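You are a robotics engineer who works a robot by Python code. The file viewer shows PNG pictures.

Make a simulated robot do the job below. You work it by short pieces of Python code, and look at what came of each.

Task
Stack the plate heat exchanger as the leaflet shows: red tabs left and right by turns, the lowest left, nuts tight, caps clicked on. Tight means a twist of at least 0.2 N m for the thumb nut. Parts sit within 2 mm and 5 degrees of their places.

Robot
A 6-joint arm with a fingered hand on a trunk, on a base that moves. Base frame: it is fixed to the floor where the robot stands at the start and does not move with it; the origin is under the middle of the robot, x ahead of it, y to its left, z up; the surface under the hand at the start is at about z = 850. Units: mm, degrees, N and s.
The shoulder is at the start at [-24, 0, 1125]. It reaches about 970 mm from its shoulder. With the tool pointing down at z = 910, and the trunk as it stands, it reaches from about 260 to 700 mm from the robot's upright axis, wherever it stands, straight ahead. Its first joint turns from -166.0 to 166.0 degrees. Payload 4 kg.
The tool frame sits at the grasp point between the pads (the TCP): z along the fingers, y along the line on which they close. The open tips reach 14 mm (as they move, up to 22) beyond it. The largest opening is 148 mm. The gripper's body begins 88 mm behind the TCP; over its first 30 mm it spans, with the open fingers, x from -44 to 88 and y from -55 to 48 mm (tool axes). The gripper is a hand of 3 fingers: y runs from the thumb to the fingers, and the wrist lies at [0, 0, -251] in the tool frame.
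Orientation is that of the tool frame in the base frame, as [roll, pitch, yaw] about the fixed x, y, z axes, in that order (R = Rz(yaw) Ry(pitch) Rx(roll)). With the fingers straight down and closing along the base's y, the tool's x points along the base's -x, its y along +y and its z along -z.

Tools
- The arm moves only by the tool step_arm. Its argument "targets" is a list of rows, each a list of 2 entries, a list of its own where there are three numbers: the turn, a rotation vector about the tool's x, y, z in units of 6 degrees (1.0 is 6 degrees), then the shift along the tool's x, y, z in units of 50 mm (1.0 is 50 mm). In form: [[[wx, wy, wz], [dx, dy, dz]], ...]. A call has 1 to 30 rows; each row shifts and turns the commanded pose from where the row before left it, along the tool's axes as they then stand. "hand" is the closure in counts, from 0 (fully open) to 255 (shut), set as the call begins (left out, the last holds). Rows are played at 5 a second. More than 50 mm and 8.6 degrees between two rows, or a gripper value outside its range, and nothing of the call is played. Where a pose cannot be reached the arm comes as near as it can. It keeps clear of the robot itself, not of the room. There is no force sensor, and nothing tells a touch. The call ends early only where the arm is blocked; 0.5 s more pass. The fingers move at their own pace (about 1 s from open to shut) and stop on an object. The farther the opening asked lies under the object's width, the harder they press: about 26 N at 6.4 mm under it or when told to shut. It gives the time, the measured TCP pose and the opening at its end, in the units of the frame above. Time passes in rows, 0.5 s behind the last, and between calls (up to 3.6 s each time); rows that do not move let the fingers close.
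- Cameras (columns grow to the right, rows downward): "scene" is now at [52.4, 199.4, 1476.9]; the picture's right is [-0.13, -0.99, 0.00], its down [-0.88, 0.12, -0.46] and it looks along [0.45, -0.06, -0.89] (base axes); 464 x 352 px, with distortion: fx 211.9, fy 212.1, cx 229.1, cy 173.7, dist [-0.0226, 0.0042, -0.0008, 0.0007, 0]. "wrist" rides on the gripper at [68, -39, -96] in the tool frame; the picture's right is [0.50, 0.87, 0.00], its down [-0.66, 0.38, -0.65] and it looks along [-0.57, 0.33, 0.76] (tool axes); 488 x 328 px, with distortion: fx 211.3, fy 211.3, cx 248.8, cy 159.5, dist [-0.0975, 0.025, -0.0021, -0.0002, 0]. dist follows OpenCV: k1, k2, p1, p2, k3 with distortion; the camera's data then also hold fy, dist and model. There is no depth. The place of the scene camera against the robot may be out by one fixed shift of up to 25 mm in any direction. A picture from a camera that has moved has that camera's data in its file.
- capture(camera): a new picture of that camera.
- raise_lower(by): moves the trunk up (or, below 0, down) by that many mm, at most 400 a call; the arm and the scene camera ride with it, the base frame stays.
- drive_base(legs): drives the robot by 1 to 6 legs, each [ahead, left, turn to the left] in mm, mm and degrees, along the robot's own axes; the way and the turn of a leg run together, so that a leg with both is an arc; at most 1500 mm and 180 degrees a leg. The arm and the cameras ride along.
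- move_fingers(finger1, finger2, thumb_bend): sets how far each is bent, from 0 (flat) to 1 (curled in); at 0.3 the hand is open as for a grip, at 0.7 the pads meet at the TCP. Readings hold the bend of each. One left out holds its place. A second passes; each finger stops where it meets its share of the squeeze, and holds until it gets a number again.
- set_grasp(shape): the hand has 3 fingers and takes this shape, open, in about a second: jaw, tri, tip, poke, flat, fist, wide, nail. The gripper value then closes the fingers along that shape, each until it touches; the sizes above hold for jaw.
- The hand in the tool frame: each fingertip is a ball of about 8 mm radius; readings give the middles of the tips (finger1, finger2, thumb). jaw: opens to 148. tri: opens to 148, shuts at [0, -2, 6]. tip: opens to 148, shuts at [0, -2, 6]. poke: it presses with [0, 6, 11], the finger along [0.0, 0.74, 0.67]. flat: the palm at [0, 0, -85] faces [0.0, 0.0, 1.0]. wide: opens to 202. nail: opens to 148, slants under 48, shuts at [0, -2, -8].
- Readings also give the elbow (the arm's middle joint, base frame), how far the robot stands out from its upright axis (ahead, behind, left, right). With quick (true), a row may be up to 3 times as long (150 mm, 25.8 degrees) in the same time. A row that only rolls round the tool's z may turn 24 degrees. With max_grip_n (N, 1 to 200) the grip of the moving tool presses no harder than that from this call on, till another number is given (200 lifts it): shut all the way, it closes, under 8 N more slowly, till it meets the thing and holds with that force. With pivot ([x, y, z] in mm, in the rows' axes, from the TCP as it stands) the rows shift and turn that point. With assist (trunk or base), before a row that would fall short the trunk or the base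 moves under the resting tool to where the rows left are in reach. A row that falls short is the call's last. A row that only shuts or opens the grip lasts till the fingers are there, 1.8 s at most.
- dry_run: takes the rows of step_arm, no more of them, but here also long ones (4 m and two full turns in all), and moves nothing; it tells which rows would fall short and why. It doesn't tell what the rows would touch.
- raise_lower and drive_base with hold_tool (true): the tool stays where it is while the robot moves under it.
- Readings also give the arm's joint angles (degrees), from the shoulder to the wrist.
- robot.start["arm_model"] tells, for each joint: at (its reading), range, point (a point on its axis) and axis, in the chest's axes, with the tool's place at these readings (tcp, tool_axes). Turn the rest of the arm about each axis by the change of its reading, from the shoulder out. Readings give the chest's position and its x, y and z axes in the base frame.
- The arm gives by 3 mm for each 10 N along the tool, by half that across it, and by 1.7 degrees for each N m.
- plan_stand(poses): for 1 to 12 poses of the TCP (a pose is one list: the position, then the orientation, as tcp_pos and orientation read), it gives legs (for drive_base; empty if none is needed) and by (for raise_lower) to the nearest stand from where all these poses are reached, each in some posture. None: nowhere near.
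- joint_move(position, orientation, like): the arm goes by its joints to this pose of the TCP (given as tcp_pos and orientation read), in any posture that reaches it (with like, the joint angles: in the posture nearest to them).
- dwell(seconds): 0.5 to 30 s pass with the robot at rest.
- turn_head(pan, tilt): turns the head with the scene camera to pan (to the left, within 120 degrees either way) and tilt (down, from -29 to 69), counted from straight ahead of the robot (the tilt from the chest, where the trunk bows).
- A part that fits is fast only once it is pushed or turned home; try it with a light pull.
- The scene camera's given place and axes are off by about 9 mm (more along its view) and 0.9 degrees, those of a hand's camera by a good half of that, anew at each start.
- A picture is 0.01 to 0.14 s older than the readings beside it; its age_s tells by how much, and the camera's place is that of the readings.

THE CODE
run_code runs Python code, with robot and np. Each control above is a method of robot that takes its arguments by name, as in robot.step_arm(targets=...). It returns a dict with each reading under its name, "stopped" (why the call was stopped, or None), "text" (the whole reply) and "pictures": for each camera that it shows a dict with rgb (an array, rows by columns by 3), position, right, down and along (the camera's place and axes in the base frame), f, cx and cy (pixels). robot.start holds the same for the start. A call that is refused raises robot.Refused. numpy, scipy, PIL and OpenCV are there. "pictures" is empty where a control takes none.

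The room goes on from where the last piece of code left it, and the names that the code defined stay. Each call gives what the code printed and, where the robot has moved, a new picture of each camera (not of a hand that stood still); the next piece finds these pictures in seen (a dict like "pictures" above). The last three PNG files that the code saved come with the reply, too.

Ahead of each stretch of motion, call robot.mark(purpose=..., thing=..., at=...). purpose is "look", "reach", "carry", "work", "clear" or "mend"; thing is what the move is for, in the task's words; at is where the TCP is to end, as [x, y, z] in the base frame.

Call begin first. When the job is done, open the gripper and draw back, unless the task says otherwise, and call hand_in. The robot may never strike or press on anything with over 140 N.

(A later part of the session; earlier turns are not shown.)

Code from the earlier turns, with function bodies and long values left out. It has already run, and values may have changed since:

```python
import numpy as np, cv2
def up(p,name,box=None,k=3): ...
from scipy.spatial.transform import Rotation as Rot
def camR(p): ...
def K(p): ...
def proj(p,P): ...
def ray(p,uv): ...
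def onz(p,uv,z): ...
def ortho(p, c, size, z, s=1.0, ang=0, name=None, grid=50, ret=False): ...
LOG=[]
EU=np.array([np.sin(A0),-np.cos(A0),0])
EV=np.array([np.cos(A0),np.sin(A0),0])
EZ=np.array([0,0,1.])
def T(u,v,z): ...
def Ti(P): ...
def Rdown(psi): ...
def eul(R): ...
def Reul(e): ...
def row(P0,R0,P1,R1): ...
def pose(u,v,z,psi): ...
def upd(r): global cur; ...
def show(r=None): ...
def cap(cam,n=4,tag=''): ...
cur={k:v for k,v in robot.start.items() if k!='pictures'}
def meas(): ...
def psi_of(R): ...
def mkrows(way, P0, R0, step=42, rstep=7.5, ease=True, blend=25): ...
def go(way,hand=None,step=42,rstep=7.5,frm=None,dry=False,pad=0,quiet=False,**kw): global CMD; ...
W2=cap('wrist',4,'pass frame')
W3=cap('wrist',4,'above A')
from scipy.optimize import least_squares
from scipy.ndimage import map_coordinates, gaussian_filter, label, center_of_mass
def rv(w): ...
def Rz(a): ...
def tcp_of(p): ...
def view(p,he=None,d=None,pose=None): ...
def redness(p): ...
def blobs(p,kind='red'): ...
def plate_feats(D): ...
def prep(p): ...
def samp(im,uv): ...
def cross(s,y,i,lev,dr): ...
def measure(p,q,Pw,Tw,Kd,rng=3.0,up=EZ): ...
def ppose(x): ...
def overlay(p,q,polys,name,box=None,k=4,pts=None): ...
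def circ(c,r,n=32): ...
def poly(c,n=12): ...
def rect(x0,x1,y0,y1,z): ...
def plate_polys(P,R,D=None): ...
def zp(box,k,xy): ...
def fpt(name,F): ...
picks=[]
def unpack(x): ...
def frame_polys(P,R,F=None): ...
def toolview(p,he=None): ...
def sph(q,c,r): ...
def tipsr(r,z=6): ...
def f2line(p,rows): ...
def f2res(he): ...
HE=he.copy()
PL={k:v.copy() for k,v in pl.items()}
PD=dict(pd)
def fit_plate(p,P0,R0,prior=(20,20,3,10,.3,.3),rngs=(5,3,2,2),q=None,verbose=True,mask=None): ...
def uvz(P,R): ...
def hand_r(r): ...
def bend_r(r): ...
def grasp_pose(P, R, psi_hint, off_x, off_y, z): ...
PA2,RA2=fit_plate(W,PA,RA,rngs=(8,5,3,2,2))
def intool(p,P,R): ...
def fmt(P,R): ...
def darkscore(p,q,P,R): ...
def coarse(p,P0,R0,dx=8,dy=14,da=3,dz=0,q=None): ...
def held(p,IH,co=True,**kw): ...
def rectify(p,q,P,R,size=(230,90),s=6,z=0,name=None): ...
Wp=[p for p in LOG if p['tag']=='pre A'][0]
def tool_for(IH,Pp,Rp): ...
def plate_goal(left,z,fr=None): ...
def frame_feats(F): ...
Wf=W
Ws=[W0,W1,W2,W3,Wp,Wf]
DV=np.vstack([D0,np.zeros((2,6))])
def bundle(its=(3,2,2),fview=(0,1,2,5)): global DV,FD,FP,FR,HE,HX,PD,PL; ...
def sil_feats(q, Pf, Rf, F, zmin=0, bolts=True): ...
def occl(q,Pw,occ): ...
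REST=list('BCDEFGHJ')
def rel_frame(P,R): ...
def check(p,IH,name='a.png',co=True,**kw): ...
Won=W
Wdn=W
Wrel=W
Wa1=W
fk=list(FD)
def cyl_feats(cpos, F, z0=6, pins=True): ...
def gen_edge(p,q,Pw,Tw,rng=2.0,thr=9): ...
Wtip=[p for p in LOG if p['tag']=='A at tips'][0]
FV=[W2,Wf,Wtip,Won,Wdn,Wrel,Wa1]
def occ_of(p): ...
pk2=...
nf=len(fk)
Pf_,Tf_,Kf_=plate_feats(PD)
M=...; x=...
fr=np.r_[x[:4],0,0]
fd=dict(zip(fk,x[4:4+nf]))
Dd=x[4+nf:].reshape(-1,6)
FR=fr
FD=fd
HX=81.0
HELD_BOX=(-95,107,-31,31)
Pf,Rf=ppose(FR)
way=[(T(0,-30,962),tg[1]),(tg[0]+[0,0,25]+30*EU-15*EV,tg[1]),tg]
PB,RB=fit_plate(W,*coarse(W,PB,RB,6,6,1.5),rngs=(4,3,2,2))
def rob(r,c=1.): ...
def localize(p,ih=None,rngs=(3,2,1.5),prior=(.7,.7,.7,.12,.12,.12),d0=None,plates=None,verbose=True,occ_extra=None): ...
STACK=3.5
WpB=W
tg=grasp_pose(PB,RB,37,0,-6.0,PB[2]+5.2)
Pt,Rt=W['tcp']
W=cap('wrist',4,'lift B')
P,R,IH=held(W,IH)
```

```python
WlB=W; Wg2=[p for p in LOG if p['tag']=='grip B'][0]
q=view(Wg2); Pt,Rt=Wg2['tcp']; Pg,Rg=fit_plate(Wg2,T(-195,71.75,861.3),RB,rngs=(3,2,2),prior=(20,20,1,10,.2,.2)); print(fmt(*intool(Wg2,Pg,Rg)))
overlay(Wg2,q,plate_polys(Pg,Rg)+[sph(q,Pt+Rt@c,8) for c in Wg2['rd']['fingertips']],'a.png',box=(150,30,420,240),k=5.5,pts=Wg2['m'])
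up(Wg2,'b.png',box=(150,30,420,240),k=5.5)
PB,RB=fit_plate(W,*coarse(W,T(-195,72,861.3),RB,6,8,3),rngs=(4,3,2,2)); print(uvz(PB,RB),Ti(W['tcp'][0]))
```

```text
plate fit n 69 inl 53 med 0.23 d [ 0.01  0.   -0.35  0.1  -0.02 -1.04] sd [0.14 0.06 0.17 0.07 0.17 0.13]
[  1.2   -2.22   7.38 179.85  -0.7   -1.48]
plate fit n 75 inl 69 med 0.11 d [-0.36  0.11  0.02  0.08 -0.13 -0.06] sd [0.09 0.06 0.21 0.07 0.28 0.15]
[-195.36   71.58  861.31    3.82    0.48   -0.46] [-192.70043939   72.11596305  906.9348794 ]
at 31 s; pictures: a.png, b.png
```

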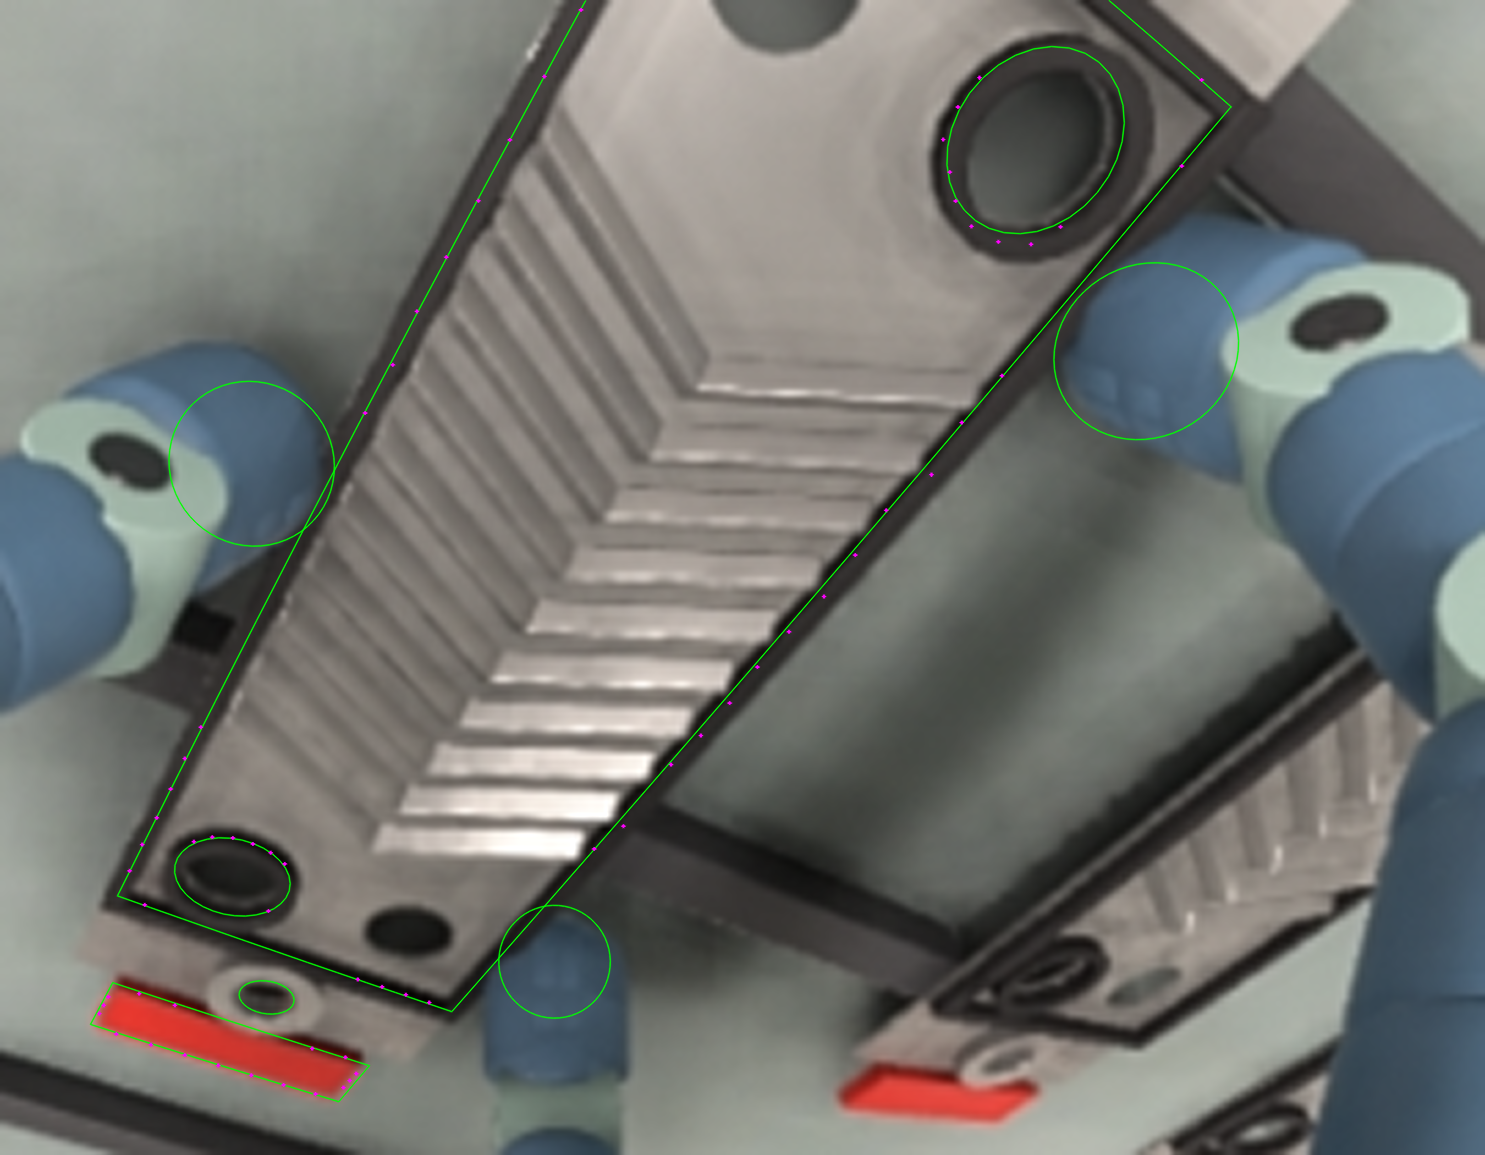

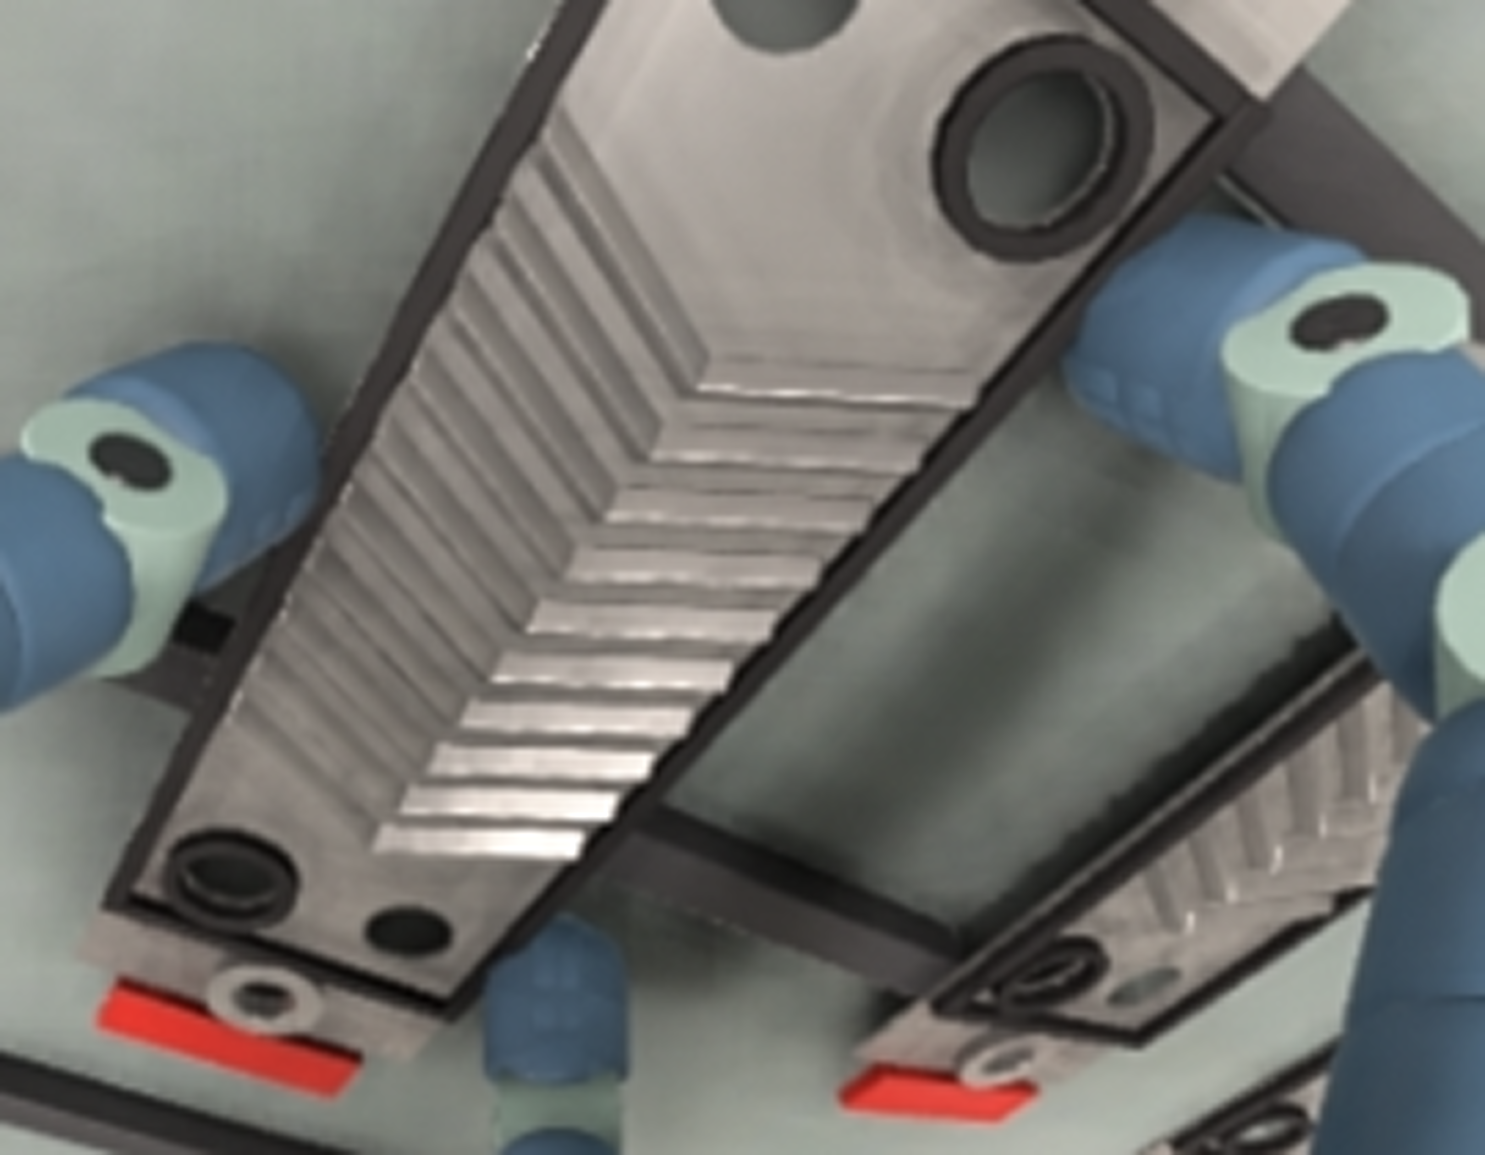

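```python
TR=[]   # log of rows and readings
_step=robot.step_arm
def step(rows,free=True,**kw):
    r=upd(robot.step_arm(targets=rows,**kw)); TR.append(dict(rows=rows,rd=dict(cur),free=free and not r['stopped'])); return r
def go(way,hand=None,step_=42,rstep=7.5,frm=None,dry=False,pad=0,quiet=False,free=True,ease=True,**kw):
    if isinstance(way,tuple): way=[way]
    if 'step' in kw: step_=kw.pop('step')
    P0,R0=frm if frm is not None else meas()
    rows=mkrows(way,P0,R0,step_,rstep,ease)+[[[0,0,0],[0,0,0]]]*pad
    if dry:
        print(len(rows),robot.dry_run(targets=rows[:30])['text'].split('\n')[0]); return
    if hand is not None: kw['hand']=int(hand)
    for i in range(0,len(rows),30):
        r=step(rows[i:i+30],free,**kw)
        if r['stopped']: print('STOPPED',r['stopped']); break
    if not quiet: show(); print(' err uvz',(Ti(cur['tcp_pos'])-Ti(way[-1][0])).round(2),'rot',np.degrees(Rot.from_matrix(meas()[1]@way[-1][1].T).as_rotvec()).round(2))
    return r
TR0=W['tcp']
tg=grasp_pose(PB,RB,37,0,-6.0,PB[2]+3.5); tg=(tg[0]-1.5*EV,tg[1])
robot.mark(purpose='mend',thing='second plate',at=list(tg[0]))
go([(tg[0]+[0,0,22],tg[1]),tg],frm=W['tcp'],hand=67,step=11,max_grip_n=14)
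r=upd(robot.move_fingers(thumb_bend=0.62)); show()
W=cap('wrist',4,'grip B2'); P,R=fit_plate(W,*coarse(W,PB+6*EV,RB,4,10,1.5),rngs=(4,3,2,2),prior=(20,20,5,10,3,3)); IH=intool(W,P,R); print('in hand',fmt(*IH),uvz(P,R))
q=view(W); Pt,Rt=W['tcp']
overlay(W,q,plate_polys(P,R)+[sph(q,Pt+Rt@c,8) for c in cur['fingertips']],'a.png',box=(150,20,420,240),k=5.5,pts=W['m'])
```

```text
t 32.8 stopped None tcp [363.1, 401.9, 864.6] uvz [-195.5   76.1  864.6] ori [179.8, -0.1, 130.7] w 105.8 nail bend [0.41, 0.41, 0.42] 
 tips [[54.3, 30.8, 6.4], [-53.2, 31.1, 6.2], [-0.5, -61.6, 6.0]] 
 q [-11.2, 36.0, 0.0, 100.2, -2.5, 36.1, 8.7] base [32.4, 31.8, 36.5] chest [-14.2, 1.6, 1128.5]
 err uvz [ 0.28 -0.01 -0.21] rot [ 0.21 -0.09 -0.12]
t 33.8 stopped None tcp [362.9, 401.7, 864.8] uvz [-195.4   75.8  864.8] ori [179.9, 0.0, 130.7] w 72.3 fingers bend [0.41, 0.41, 0.54] 
 tips [[54.3, 30.8, 6.4], [-53.2, 31.1, 6.2], [0.1, -37.8, 6.0]] 
 q [-11.2, 36.0, 0.0, 100.2, -2.5, 36.3, 8.7] base [32.5, 31.8, 36.5] chest [-14.3, 1.5, 1128.5]
plate fit n 68 inl 54 med 0.22 d [ 0.19 -0.09 -1.18 -0.15 -0.02 -0.91] sd [0.12 0.08 0.17 0.08 0.34 0.14]
in hand [   0.73   -3.79    4.52 -179.97   -0.36   -1.35] [-196.79   71.89  860.07    3.66    0.46   -1.37]
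at 34 s; pictures: scene, wrist, a.png
```

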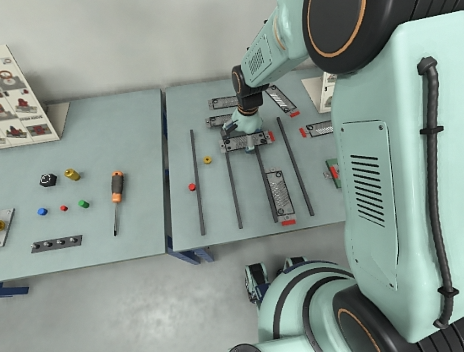

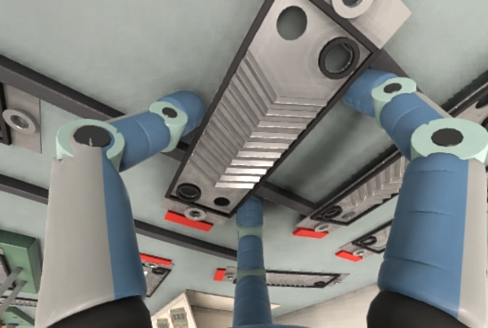

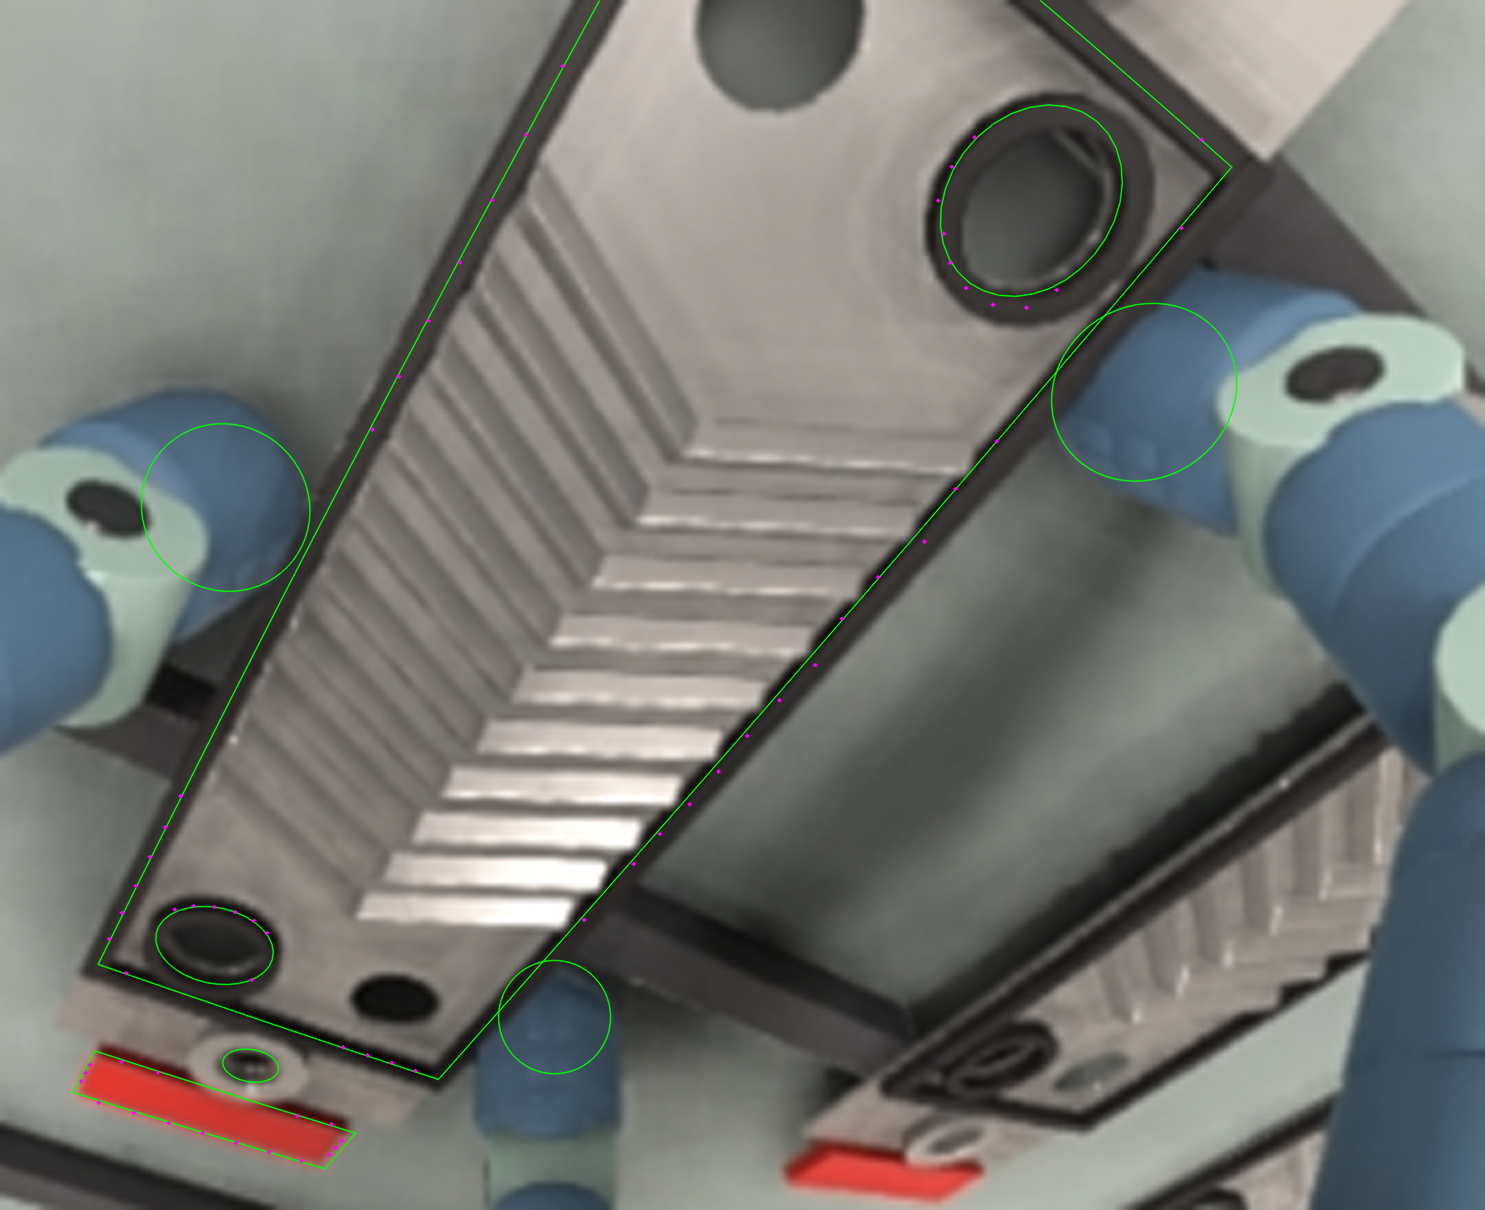

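```python
r=upd(robot.move_fingers(thumb_bend=0.62)); show()
W=cap('wrist',4,'grip B3'); Wg3=W; view(W); Pt,Rt=W['tcp']
robot.mark(purpose='carry',thing='second plate',at=list(T(154,-98,880)))
go((Pt+[0,0,16],Rt),frm=W['tcp'],step=6)
W=cap('wrist',4,'lift B2'); P,R,IH=held(W,IH)
q=view(W); Pt,Rt=W['tcp']
overlay(W,q,plate_polys(P,R)+[sph(q,Pt+Rt@c,8) for c in cur['fingertips']],'a.png',box=(150,20,420,240),k=5.5,pts=W['m'])
```

```text
t 34.9 stopped None tcp [362.7, 402.7, 866.4] uvz [-196.4   76.2  866.4] ori [180.0, 0.0, 130.7] w 70.9 fingers bend [0.4, 0.4, 0.58] 
 tips [[54.0, 33.0, 5.6], [-53.8, 31.6, 5.4], [0.0, -33.8, 7.7]] 
 q [-11.2, 35.9, 0.0, 100.0, -2.4, 36.7, 8.6] base [32.5, 31.8, 36.5] chest [-14.4, 1.4, 1128.5]
t 36.0 stopped None tcp [363.9, 402.1, 880.1] uvz [-195.2   76.8  880.1] ori [179.7, -0.1, 130.7] w 70.9 fingers bend [0.4, 0.4, 0.58] 
 tips [[54.0, 33.0, 5.6], [-53.8, 31.6, 5.4], [0.0, -33.8, 7.7]] 
 q [-11.2, 34.3, 0.0, 100.1, -2.4, 37.9, 8.6] base [32.4, 31.8, 36.5] chest [-14.2, 1.7, 1128.5]
 err uvz [ 1.22  1.09 -2.24] rot [ 0.28 -0.19 -0.05]
plate fit n 67 inl 57 med 0.18 d [-0.63 -0.4  -0.99 -0.21  1.14 -0.33] sd [0.41 0.08 0.31 0.06 0.41 0.13]
in hand [   1.34   -1.18    5.51 -179.76   -1.51   -1.67] world [-196.99   75.63  873.9     3.41    1.79   -1.61]
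at 36 s; pictures: scene, wrist, a.png
```

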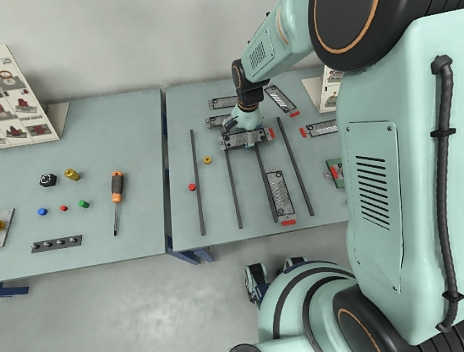

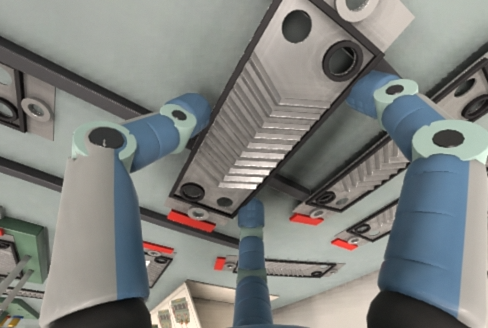

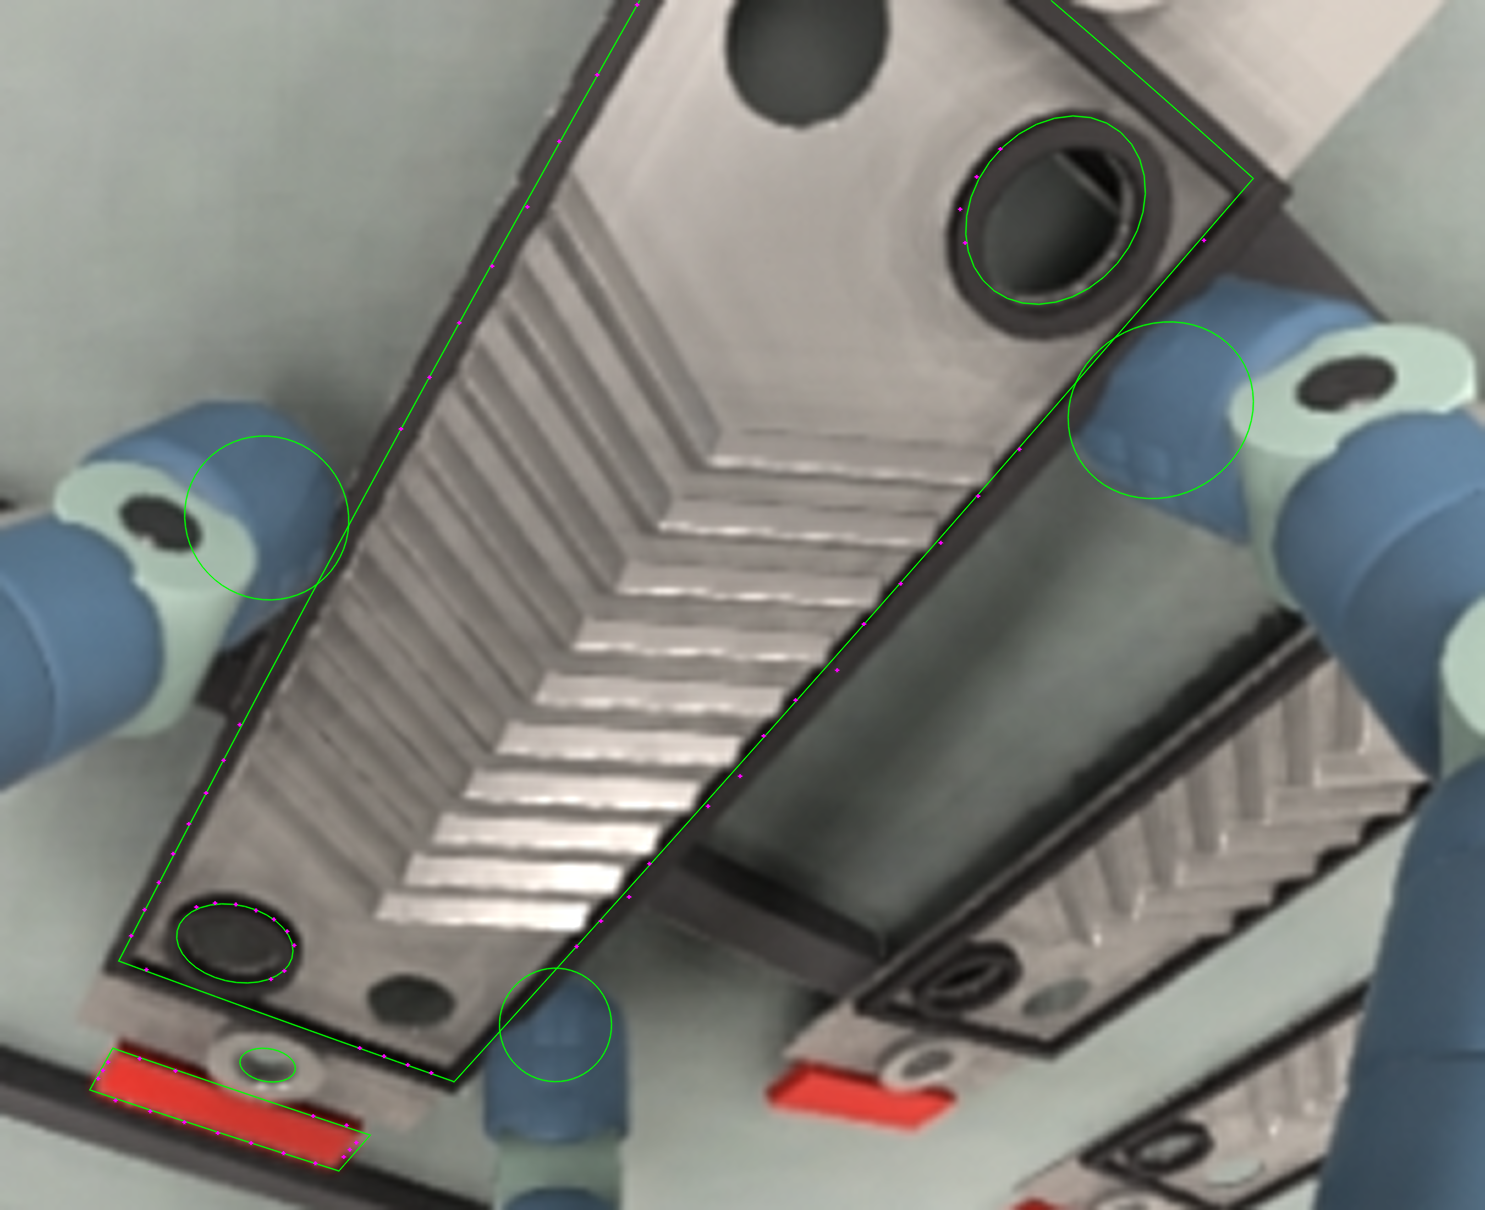

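```python
QD=dict(ao=73.1,ai=70.1,bo=27.0,bi=24.0,c=60.17,d=13.1,ro=9.0,zs=-1.0,zg=1.0,t0=90.2,t1=102.2,tw=20.6,tz0=-1.5,tz1=1.2,rp=6.0,bias=0.0)
def edge_model(D):
    # point(x,y), outward normal (from dark/red to bright), z if the side is seen, z if not, kind (0 dark, 1 red), group
    E=[]
    for s in(1,-1):
        for t in np.linspace(-.95,.95,22):
            x=t*D['ai']
            E.append((x,s*D['bo'],0,s,D['zs']-.3,D['zg'],0,0))
            if abs(t)>.62 and not(t*s<0 and abs(t)>.72): E.append((x,s*D['bi'],0,-s,D['zs'],D['zg'],0,1))
        for t in(.66,.72,.78,.84,.9): E.append((s*t*D['ai'],s*D['bi'],0,-s,D['zs'],D['zg'],0,1))
        for t in(-.92,-.8,-.68,-.56,-.44,.44,.56,.68,.8,.92): E.append((s*D['ao'],t*D['bo'],s,0,D['zs'],D['zg'],0,2))
        for t in(.0,.2,.4,.6,.8): E.append((s*D['ai'],s*t*D['bi'],-s,0,D['zs'],D['zg'],0,3))
        for an in np.radians(np.arange(60,226,15)):
            c,s_=np.cos(an),np.sin(an); E.append((s*(D['c']+D['ro']*c),s*(-D['d']+D['ro']*s_),s*c,s*s_,D['zs'],D['zg'],0,4))
    for t in np.linspace(-.85,.85,7):
        E.append((D['t1'],t*D['tw'],1,0,D['tz0'],D['tz1'],1,5))
    for t in(.25,.5,.75):
        for s in(1,-1): E.append((D['t0']+t*(D['t1']-D['t0']),s*D['tw'],0,s,D['tz0'],D['tz1'],1,6))
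    return np.array(E,float)
def edge_pts(E,cam):
    N=np.c_[E[:,2:4],np.zeros(len(E))]; vis=((cam[:2]-E[:,:2])*E[:,2:4]).sum(1)>0
    return np.c_[E[:,:2],np.where(vis,E[:,4],E[:,5])],N
def meas_edges(p,q,Pw,Nw,up_,kind,rng):
    prep(p); Tw=np.cross(up_,Nw); uv=proj(q,Pw); t=proj(q,Pw+Tw*.5)-uv; t/=np.linalg.norm(t,axis=1,keepdims=True)+1e-9
    n=np.c_[-t[:,1],t[:,0]]; sc=((proj(q,Pw+Nw*.5)-uv)*n).sum(1)*2; n*=np.sign(sc)[:,None]; sc=np.abs(sc)
    H,W=p['g'].shape; s=np.arange(-rng-2.5,rng+2.51,.25); pts=uv[:,None]+s[None,:,None]*n[:,None]
    ok=(pts[...,0].min(1)>0)&(pts[...,1].min(1)>0)&(pts[...,0].max(1)<W-1)&(pts[...,1].max(1)<H-1)&(sc>.35)
    if 'badf' not in p: p['badf']=p['bad'].astype(np.float32)
    pf=lambda im:(samp(im,pts)+samp(im,pts+t[:,None]*.7)+samp(im,pts-t[:,None]*.7))/3
    G=pf(p['g']); Rd=pf(p['red']); B=samp(p['badf'],pts); out=[]
    for i in np.where(ok)[0]:
        y=G[i] if kind[i]==0 else -Rd[i]; g=np.gradient(gaussian_filter(y,1.5)); c=np.abs(s)<=rng
        gg=g*np.exp(-.5*(s/(rng*1.2))**2); j=np.where(c)[0][gg[c].argmax()]
        if abs(s[j])>rng-.2: continue
        a,b=max(0,j-7),j+8; lo=y[a:j+1].min(); hi=y[j:b].max()
        if B[i,max(0,j-10):j+10].max()>.3: continue
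        if kind[i]==0 and (hi-lo<35 or lo>105): continue
        if kind[i]==1 and hi-lo<70: continue
        k=a+y[a:j+1].argmin(); e=cross(s,y,k,(lo+hi)/2,1)
        if e is not None: out.append((i,uv[i]+n[i]*e,n[i]))
    if not out: return np.zeros(0,int),np.zeros((0,2)),np.zeros((0,2))
    return tuple(np.array(x) for x in zip(*out))
def fit2(p,P0,R0,prior=(20,20,8,10,6,6),rngs=(4,2.5,1.5,1.5),q=None,verbose=True):
    q=q or view(p); E=edge_model(QD); d=np.zeros(6)
    ps=lambda d:(P0+R0@d[:3],R0@rv([0,0,d[3]])@rv([d[4],d[5],0]))
    for g in rngs:
        P,R=ps(d); X,N=edge_pts(E,R.T@(q['position']-P)); m=meas_edges(p,q,P+X@R.T,N@R.T,R[:,2],E[:,6],g)
        def raw(d):
            P,R=ps(d); return ((proj(q,P+X[m[0]]@R.T)-m[1])*m[2]).sum(1)+QD['bias']*(E[m[0],6]==0)
        s=least_squares(lambda d:np.r_[rob(raw(d)/.3,1.2 if g<2 else g*1.5),d/np.array(prior)],d); d=s.x
    sd=np.sqrt(np.diag(np.linalg.inv(s.jac.T@s.jac))); r=raw(d)
    if verbose: print('fit2 n',len(r),'inl',(np.abs(r)<.5).sum(),'med',np.median(np.abs(r)).round(2),'d',d.round(2),'sd',sd.round(2))
    p['m']=m[1]; return ps(d)
tagp=lambda t:[p for p in LOG if p['tag']==t][-1]
WlB2=W; IHA=(np.array([-7.05,12,8.]),None)
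Pq,Rq=ppose(FR)
ini=[(W3,ppose(PL['A'])),(Wp,(PA2,RA2)),(WpB,ppose(PL['B'])),(WlB,(PB,RB)),(Wa1,(Pq+[1,0,2.4],Rq@Rz(180))),(WlB2,(P,R))]
for t in('lift A3','A over frame'):
    p=tagp(t); Pt,Rt=p['tcp']; Ri=Rz(.15)@rv([180,0,0])@rv([10.6,0,0]); ini.append((p,fit_plate(p,Pt+Rt@IHA[0],Rt@Ri,prior=(20,20,8,10,6,6),verbose=False)))
poses=[fit2(p,*ps) for p,ps in ini]
qk=[k for k in QD if k not in('c','rp')]
for g in(2.5,1.5,1.5):
    E=edge_model(QD); M=[]
    for (p,_),(P,R) in zip(ini,poses):
        q=view(p); cam=R.T@(q['position']-P); X,N=edge_pts(E,cam); M.append((q,cam,meas_edges(p,q,P+X@R.T,N@R.T,R[:,2],E[:,6],g)))
    x0=np.r_[[QD[k] for k in qk],np.zeros(6*len(ini))]
    def res(x):
        D=dict(QD); D.update(zip(qk,x)); E=edge_model(D); r=[(x[:len(qk)]-x0[:len(qk)])/2,[(D['zs']+D['zg'])/.01]]
        for (q,cam,m),(P,R),d in zip(M,poses,x[len(qk):].reshape(-1,6)):
            X,N=edge_pts(E,cam); R2=R@rv(d[3:]); r.append(rob((((proj(q,P+d[:3]+X[m[0]]@R2.T)-m[1])*m[2]).sum(1)+D['bias']*(E[m[0],6]==0))/.3,1.5))
        return np.concatenate(r)
    s=least_squares(res,x0); QD.update(zip(qk,s.x)); poses=[(P+d[:3],R@rv(d[3:])) for (P,R),d in zip(poses,s.x[len(qk):].reshape(-1,6))]; print(len(s.fun),round(s.cost))
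print({k:round(float(v),2) for k,v in QD.items()})
for (p,_),ps in zip(ini,poses): ps=fit2(p,*ps,rngs=(1.5,)); print(p['tag'],uvz(*ps),fmt(*intool(p,*ps)))
def plate_polys(P,R,D=None):
    D=QD; L=[rect(-D['ao'],D['ao'],-D['bo'],D['bo'],D['zg']),circ([D['c'],-D['d'],D['zg']],D['ro']),circ([-D['c'],D['d'],D['zg']],D['ro']),rect(D['t0'],D['t1'],-D['tw'],D['tw'],D['tz1']),circ([HX,0,D['zg']],4.8),circ([-HX,0,D['zg']],4.8)]
    return [P+l@R.T for l in L]
for i,nm in((5,'a.png'),(7,'b.png')): overlay(ini[i][0],view(ini[i][0]),plate_polys(*poses[i]),nm,box=(150,0,440,240),k=5,pts=ini[i][0]['m'])
```

```text
fit2 n 79 inl 79 med 0.07 d [ 1.04 -0.23  0.42  0.02  0.01  0.01] sd [0.09 0.06 0.25 0.07 0.36 0.23]
fit2 n 106 inl 105 med 0.06 d [ 0.74  0.35  0.   -0.1   0.02  0.07] sd [0.04 0.03 0.12 0.04 0.23 0.1 ]
fit2 n 112 inl 105 med 0.09 d [-0.19  0.23  1.03  0.09 -0.64  0.02] sd [0.04 0.03 0.11 0.04 0.22 0.09]
fit2 n 107 inl 102 med 0.08 d [-0.02 -0.02  0.35  0.1  -0.65  0.35] sd [0.05 0.04 0.14 0.04 0.24 0.11]
fit2 n 102 inl 99 med 0.07 d [-0.52  0.33 -0.47  0.1  -0.31  0.18] sd [0.06 0.07 0.23 0.06 0.35 0.17]
fit2 n 92 inl 86 med 0.08 d [ 0.85 -0.14  1.45  0.13 -0.13  1.54] sd [0.03 0.04 0.1  0.04 0.18 0.08]
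fit2 n 105 inl 100 med 0.1 d [-0.08 -0.08  0.06 -0.13  0.08  0.13] sd [0.03 0.06 0.08 0.05 0.13 0.07]
fit2 n 103 inl 99 med 0.13 d [-0.06 -0.19 -0.02 -0.15  0.07  0.2 ] sd [0.03 0.06 0.08 0.05 0.13 0.06]
819 54
820 54
820 54
{'ao': 73.22, 'ai': 70.08, 'bo': 27.13, 'bi': 24.06, 'c': 60.17, 'd': 13.07, 'ro': 9.1, 'zs': -1.13, 'zg': 1.13, 't0': 90.22, 't1': 102.19, 'tw': 19.81, 'tz0': -1.71, 'tz1': 1.01, 'rp': 6.0, 'bias': -0.17}
fit2 n 79 inl 79 med 0.05 d [-0.   -0.    0.   -0.    0.02  0.  ] sd [0.09 0.06 0.25 0.07 0.35 0.23]
above A [-330.31 -144.98  861.65 -179.49    0.31    0.03] [ 11.2  -13.16  79.91  -0.67  -0.25  -0.36]
fit2 n 106 inl 106 med 0.05 d [ 0.  0. -0. -0.  0.  0.] sd [0.04 0.03 0.11 0.04 0.22 0.1 ]
pre A [-329.09 -145.07  861.45 -179.53    0.13    0.14] [-9.24 -6.85 29.25 -0.27 -0.18  0.36]
fit2 n 112 inl 111 med 0.06 d [ 0.   -0.   -0.    0.    0.01  0.  ] sd [0.04 0.03 0.11 0.04 0.21 0.09]
pre B [-194.89   66.36  862.15    0.76   -0.16   -0.15] [ -1.5   -8.62  30.49 179.9    0.04  -0.28]
fit2 n 107 inl 107 med 0.05 d [-0.  0. -0. -0.  0. -0.] sd [0.05 0.04 0.14 0.04 0.23 0.11]
lift B [-195.41   71.59  861.5     3.81   -0.37   -0.29] [  2.66  -0.44  45.44 176.83   0.3   -0.36]
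fit2 n 103 inl 103 med 0.05 d [-0.   -0.   -0.01 -0.   -0.    0.01] sd [0.05 0.07 0.21 0.06 0.33 0.16]
after A [ 155.7   -95.97  866.22 -179.48    0.1     0.04] [-26.74   5.92  99.36  -0.44  -0.17  -0.  ]
fit2 n 91 inl 90 med 0.06 d [ 0. -0.  0. -0. -0.  0.] sd [0.03 0.03 0.09 0.03 0.18 0.08]
lift B2 [-196.18   75.56  875.24    3.5     1.52   -0.21] [   0.54   -1.29    4.17 -179.84   -1.23   -0.27]
fit2 n 103 inl 100 med 0.07 d [-0.    0.   -0.   -0.   -0.01  0.  ] sd [0.03 0.07 0.08 0.05 0.12 0.07]
lift A3 [-327.81 -125.8   904.62 -179.48   10.72    0.41] [ -7.16  11.98   7.85   0.25 -10.74   0.18]
fit2 n 104 inl 103 med 0.09 d [ 0.    0.01  0.    0.   -0.01 -0.  ] sd [0.03 0.06 0.07 0.05 0.12 0.06]
A over frame [ 153.    -94.78  947.25 -179.23    0.86   -0.45] [ -7.14  12.16   7.94   0.27 -11.1    0.15]
at 36 s; pictures: a.png, b.png
```

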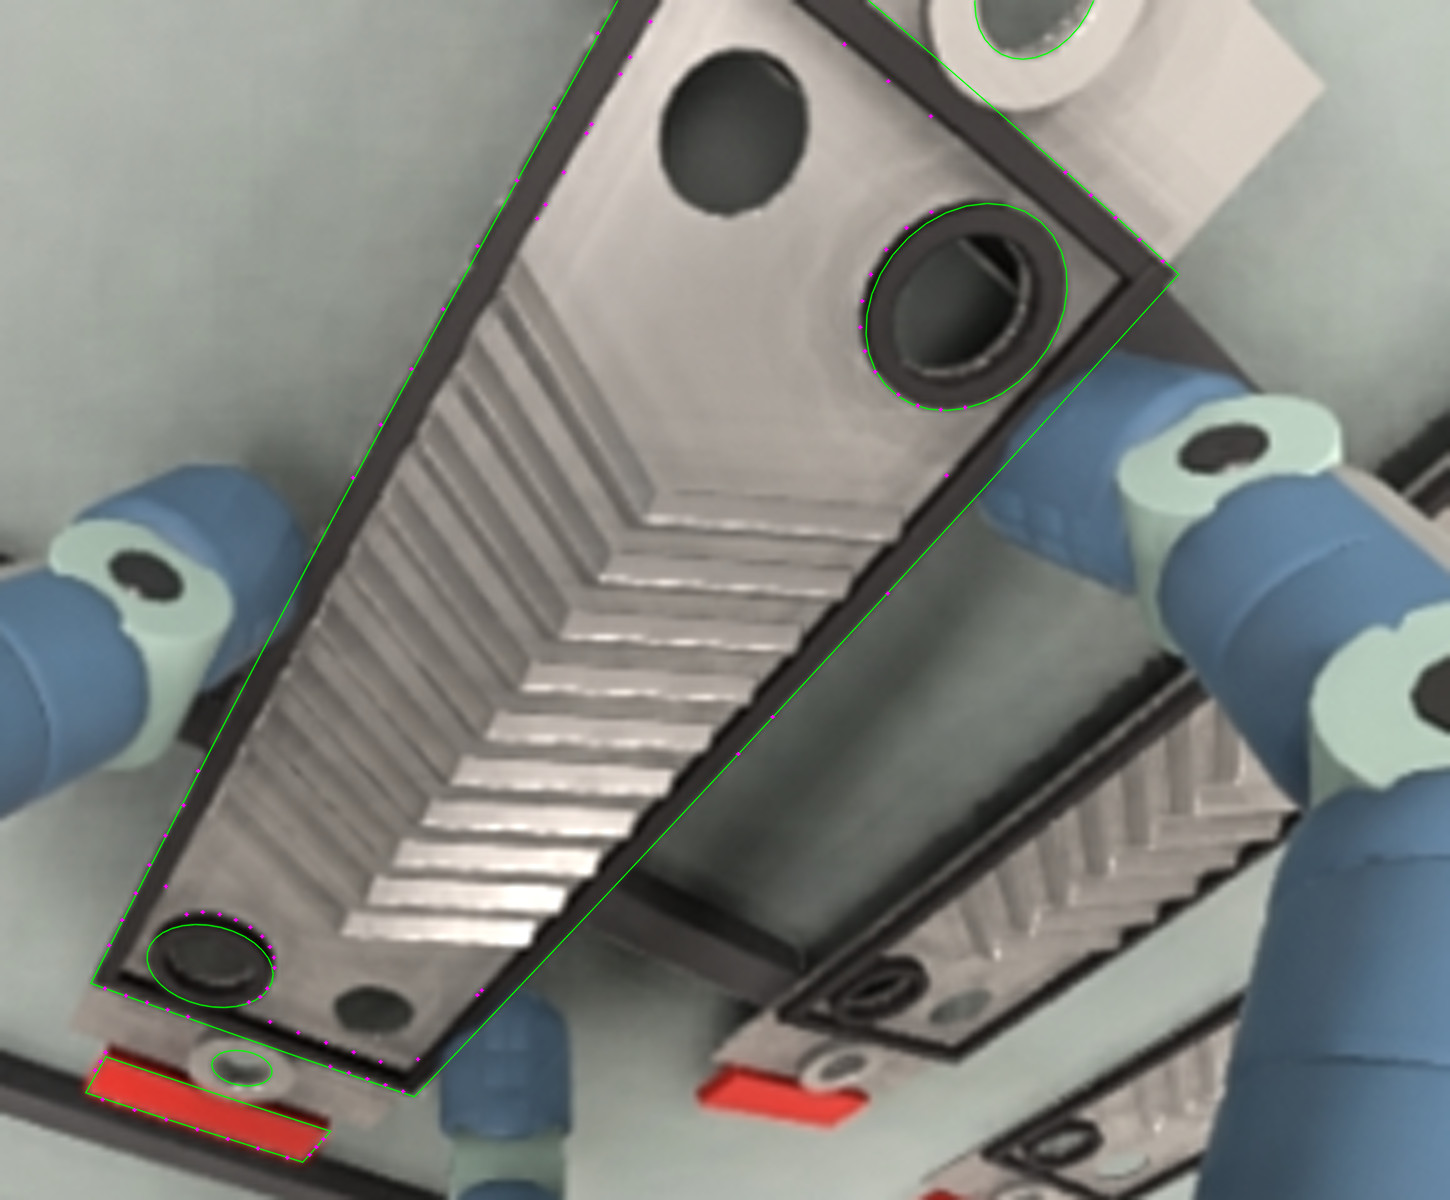

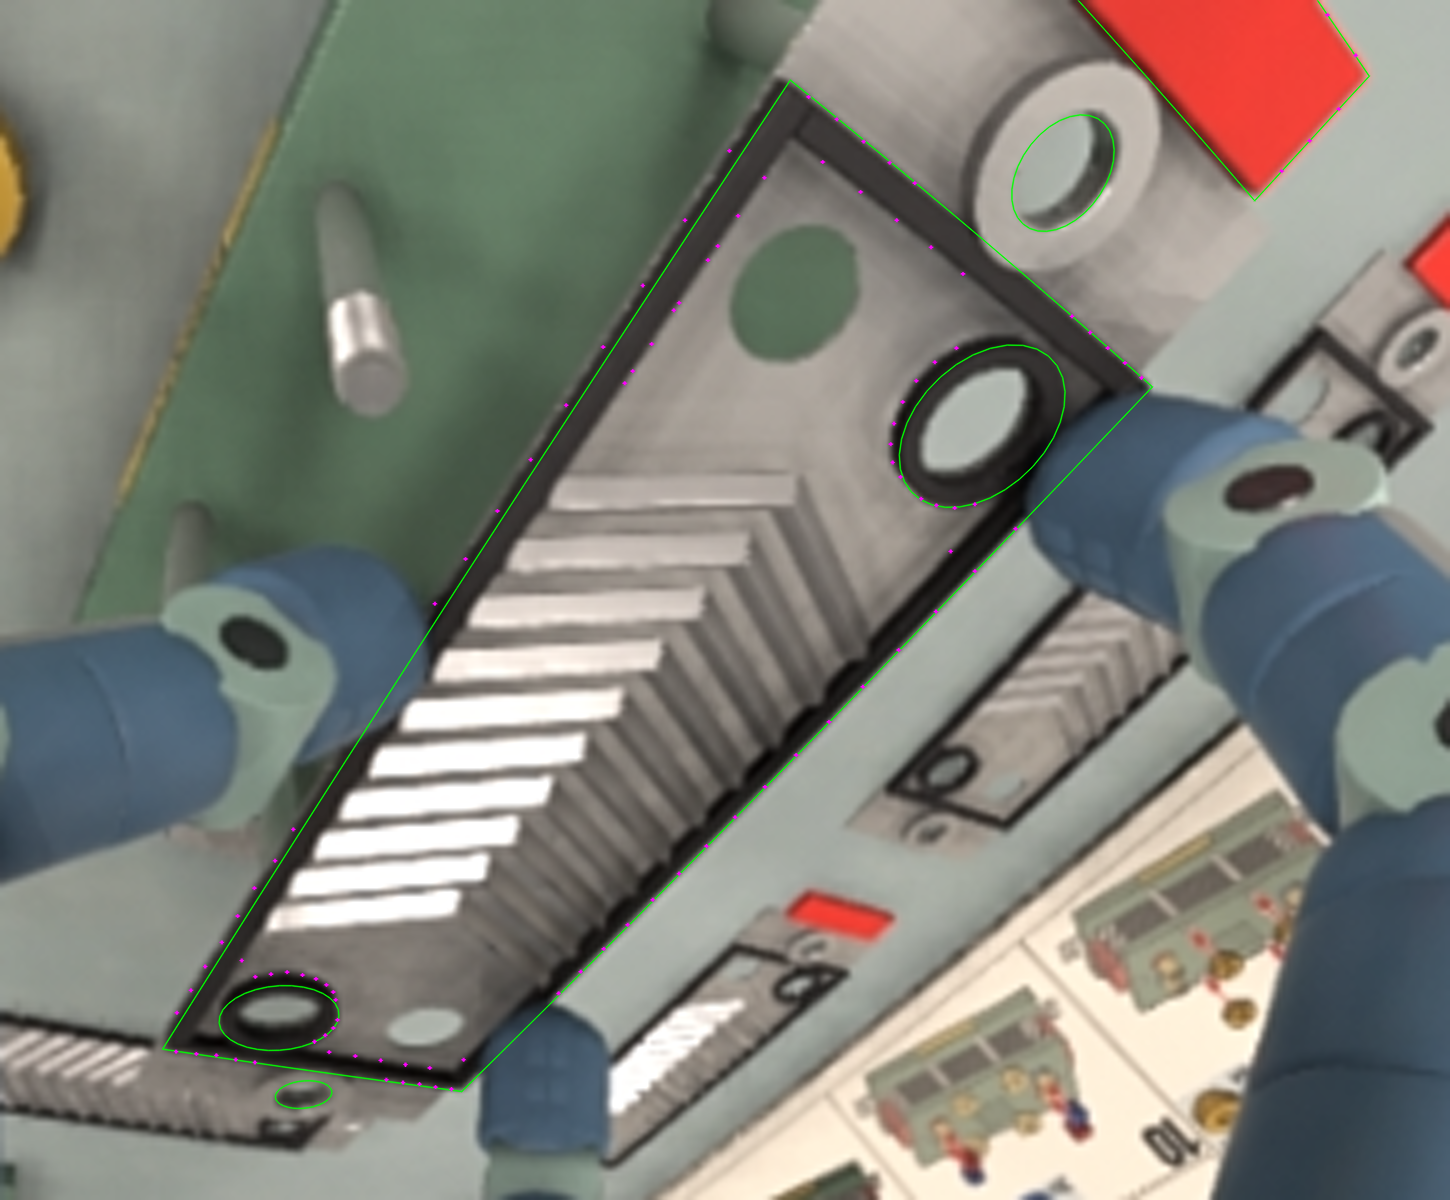

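```python
def held(p,IH,co=True,**kw):
    view(p); Pt,Rt=p['tcp']; P,R=Pt+Rt@IH[0],Rt@IH[1]
    if co:
        P,R=coarse(p,P,R,4,6,1.5); P,R=fit_plate(p,P,R,rngs=(4,3),prior=(20,20,8,10,6,6),verbose=False)
    P,R=fit2(p,P,R,**kw); ih=intool(p,P,R); print('in hand',fmt(*ih),'world',uvz(P,R)); return P,R,ih
W=WlB2; IH=intool(W,*poses[5])
tg=tool_for(IH,*plate_goal(False,61)); Pt,Rt=W['tcp']
way=[(Pt+[0,0,45],Rt),(tg[0]+[0,0,30]-150*EU+40*EV,tg[1]),(tg[0]+[0,0,26]-12*EU+3*EV,tg[1]),(tg[0]+[0,0,14],tg[1]),tg]
go(way,frm=W['tcp'],step=32)
W=cap('wrist',4,'B at tips'); IH=check(W,IH)
```

```text
t 39.7 stopped None tcp [437.2, 19.1, 931.7] uvz [154.8 -95.1 931.7] ori [-178.2, 0.1, 128.2] w 71.0 fingers bend [0.4, 0.4, 0.58] 
 tips [[54.0, 33.0, 5.6], [-53.8, 31.6, 5.4], [0.0, -33.8, 7.7]] 
 q [36.5, 20.7, 0.0, 117.9, 5.7, 36.7, -42.8] base [32.4, 31.8, 36.5] chest [-14.2, 1.7, 1128.5]
 err uvz [-0.31 -0.05  2.38] rot [-0.65  0.22  0.57]
fit2 n 96 inl 95 med 0.06 d [-0.06 -0.1   0.57  0.   -0.92  0.38] sd [0.03 0.04 0.09 0.03 0.17 0.07]
in hand [   0.45   -1.21    4.52 -179.74   -1.33   -0.3 ] world [154.89 -96.9  926.94   0.9   -0.45  -0.41]
loc d [ 1.06 -0.41  0.21  0.22  0.08  0.01] sd [0.09 0.11 0.27 0.06 0.06 0.05] {'fr': (9, 0.15), 'H': (27, 0.35), 'G': (66, 0.15), 'F': (41, 0.11), 'cyl': (26, 0.07)}
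plate in frame [ 1.25  0.17 62.96] holes off L [ 1.26 -0.45 62.7 ] R [ 1.25  0.79 63.22] roll 0.37
at 40 s; pictures: scene, wrist, a.png
```

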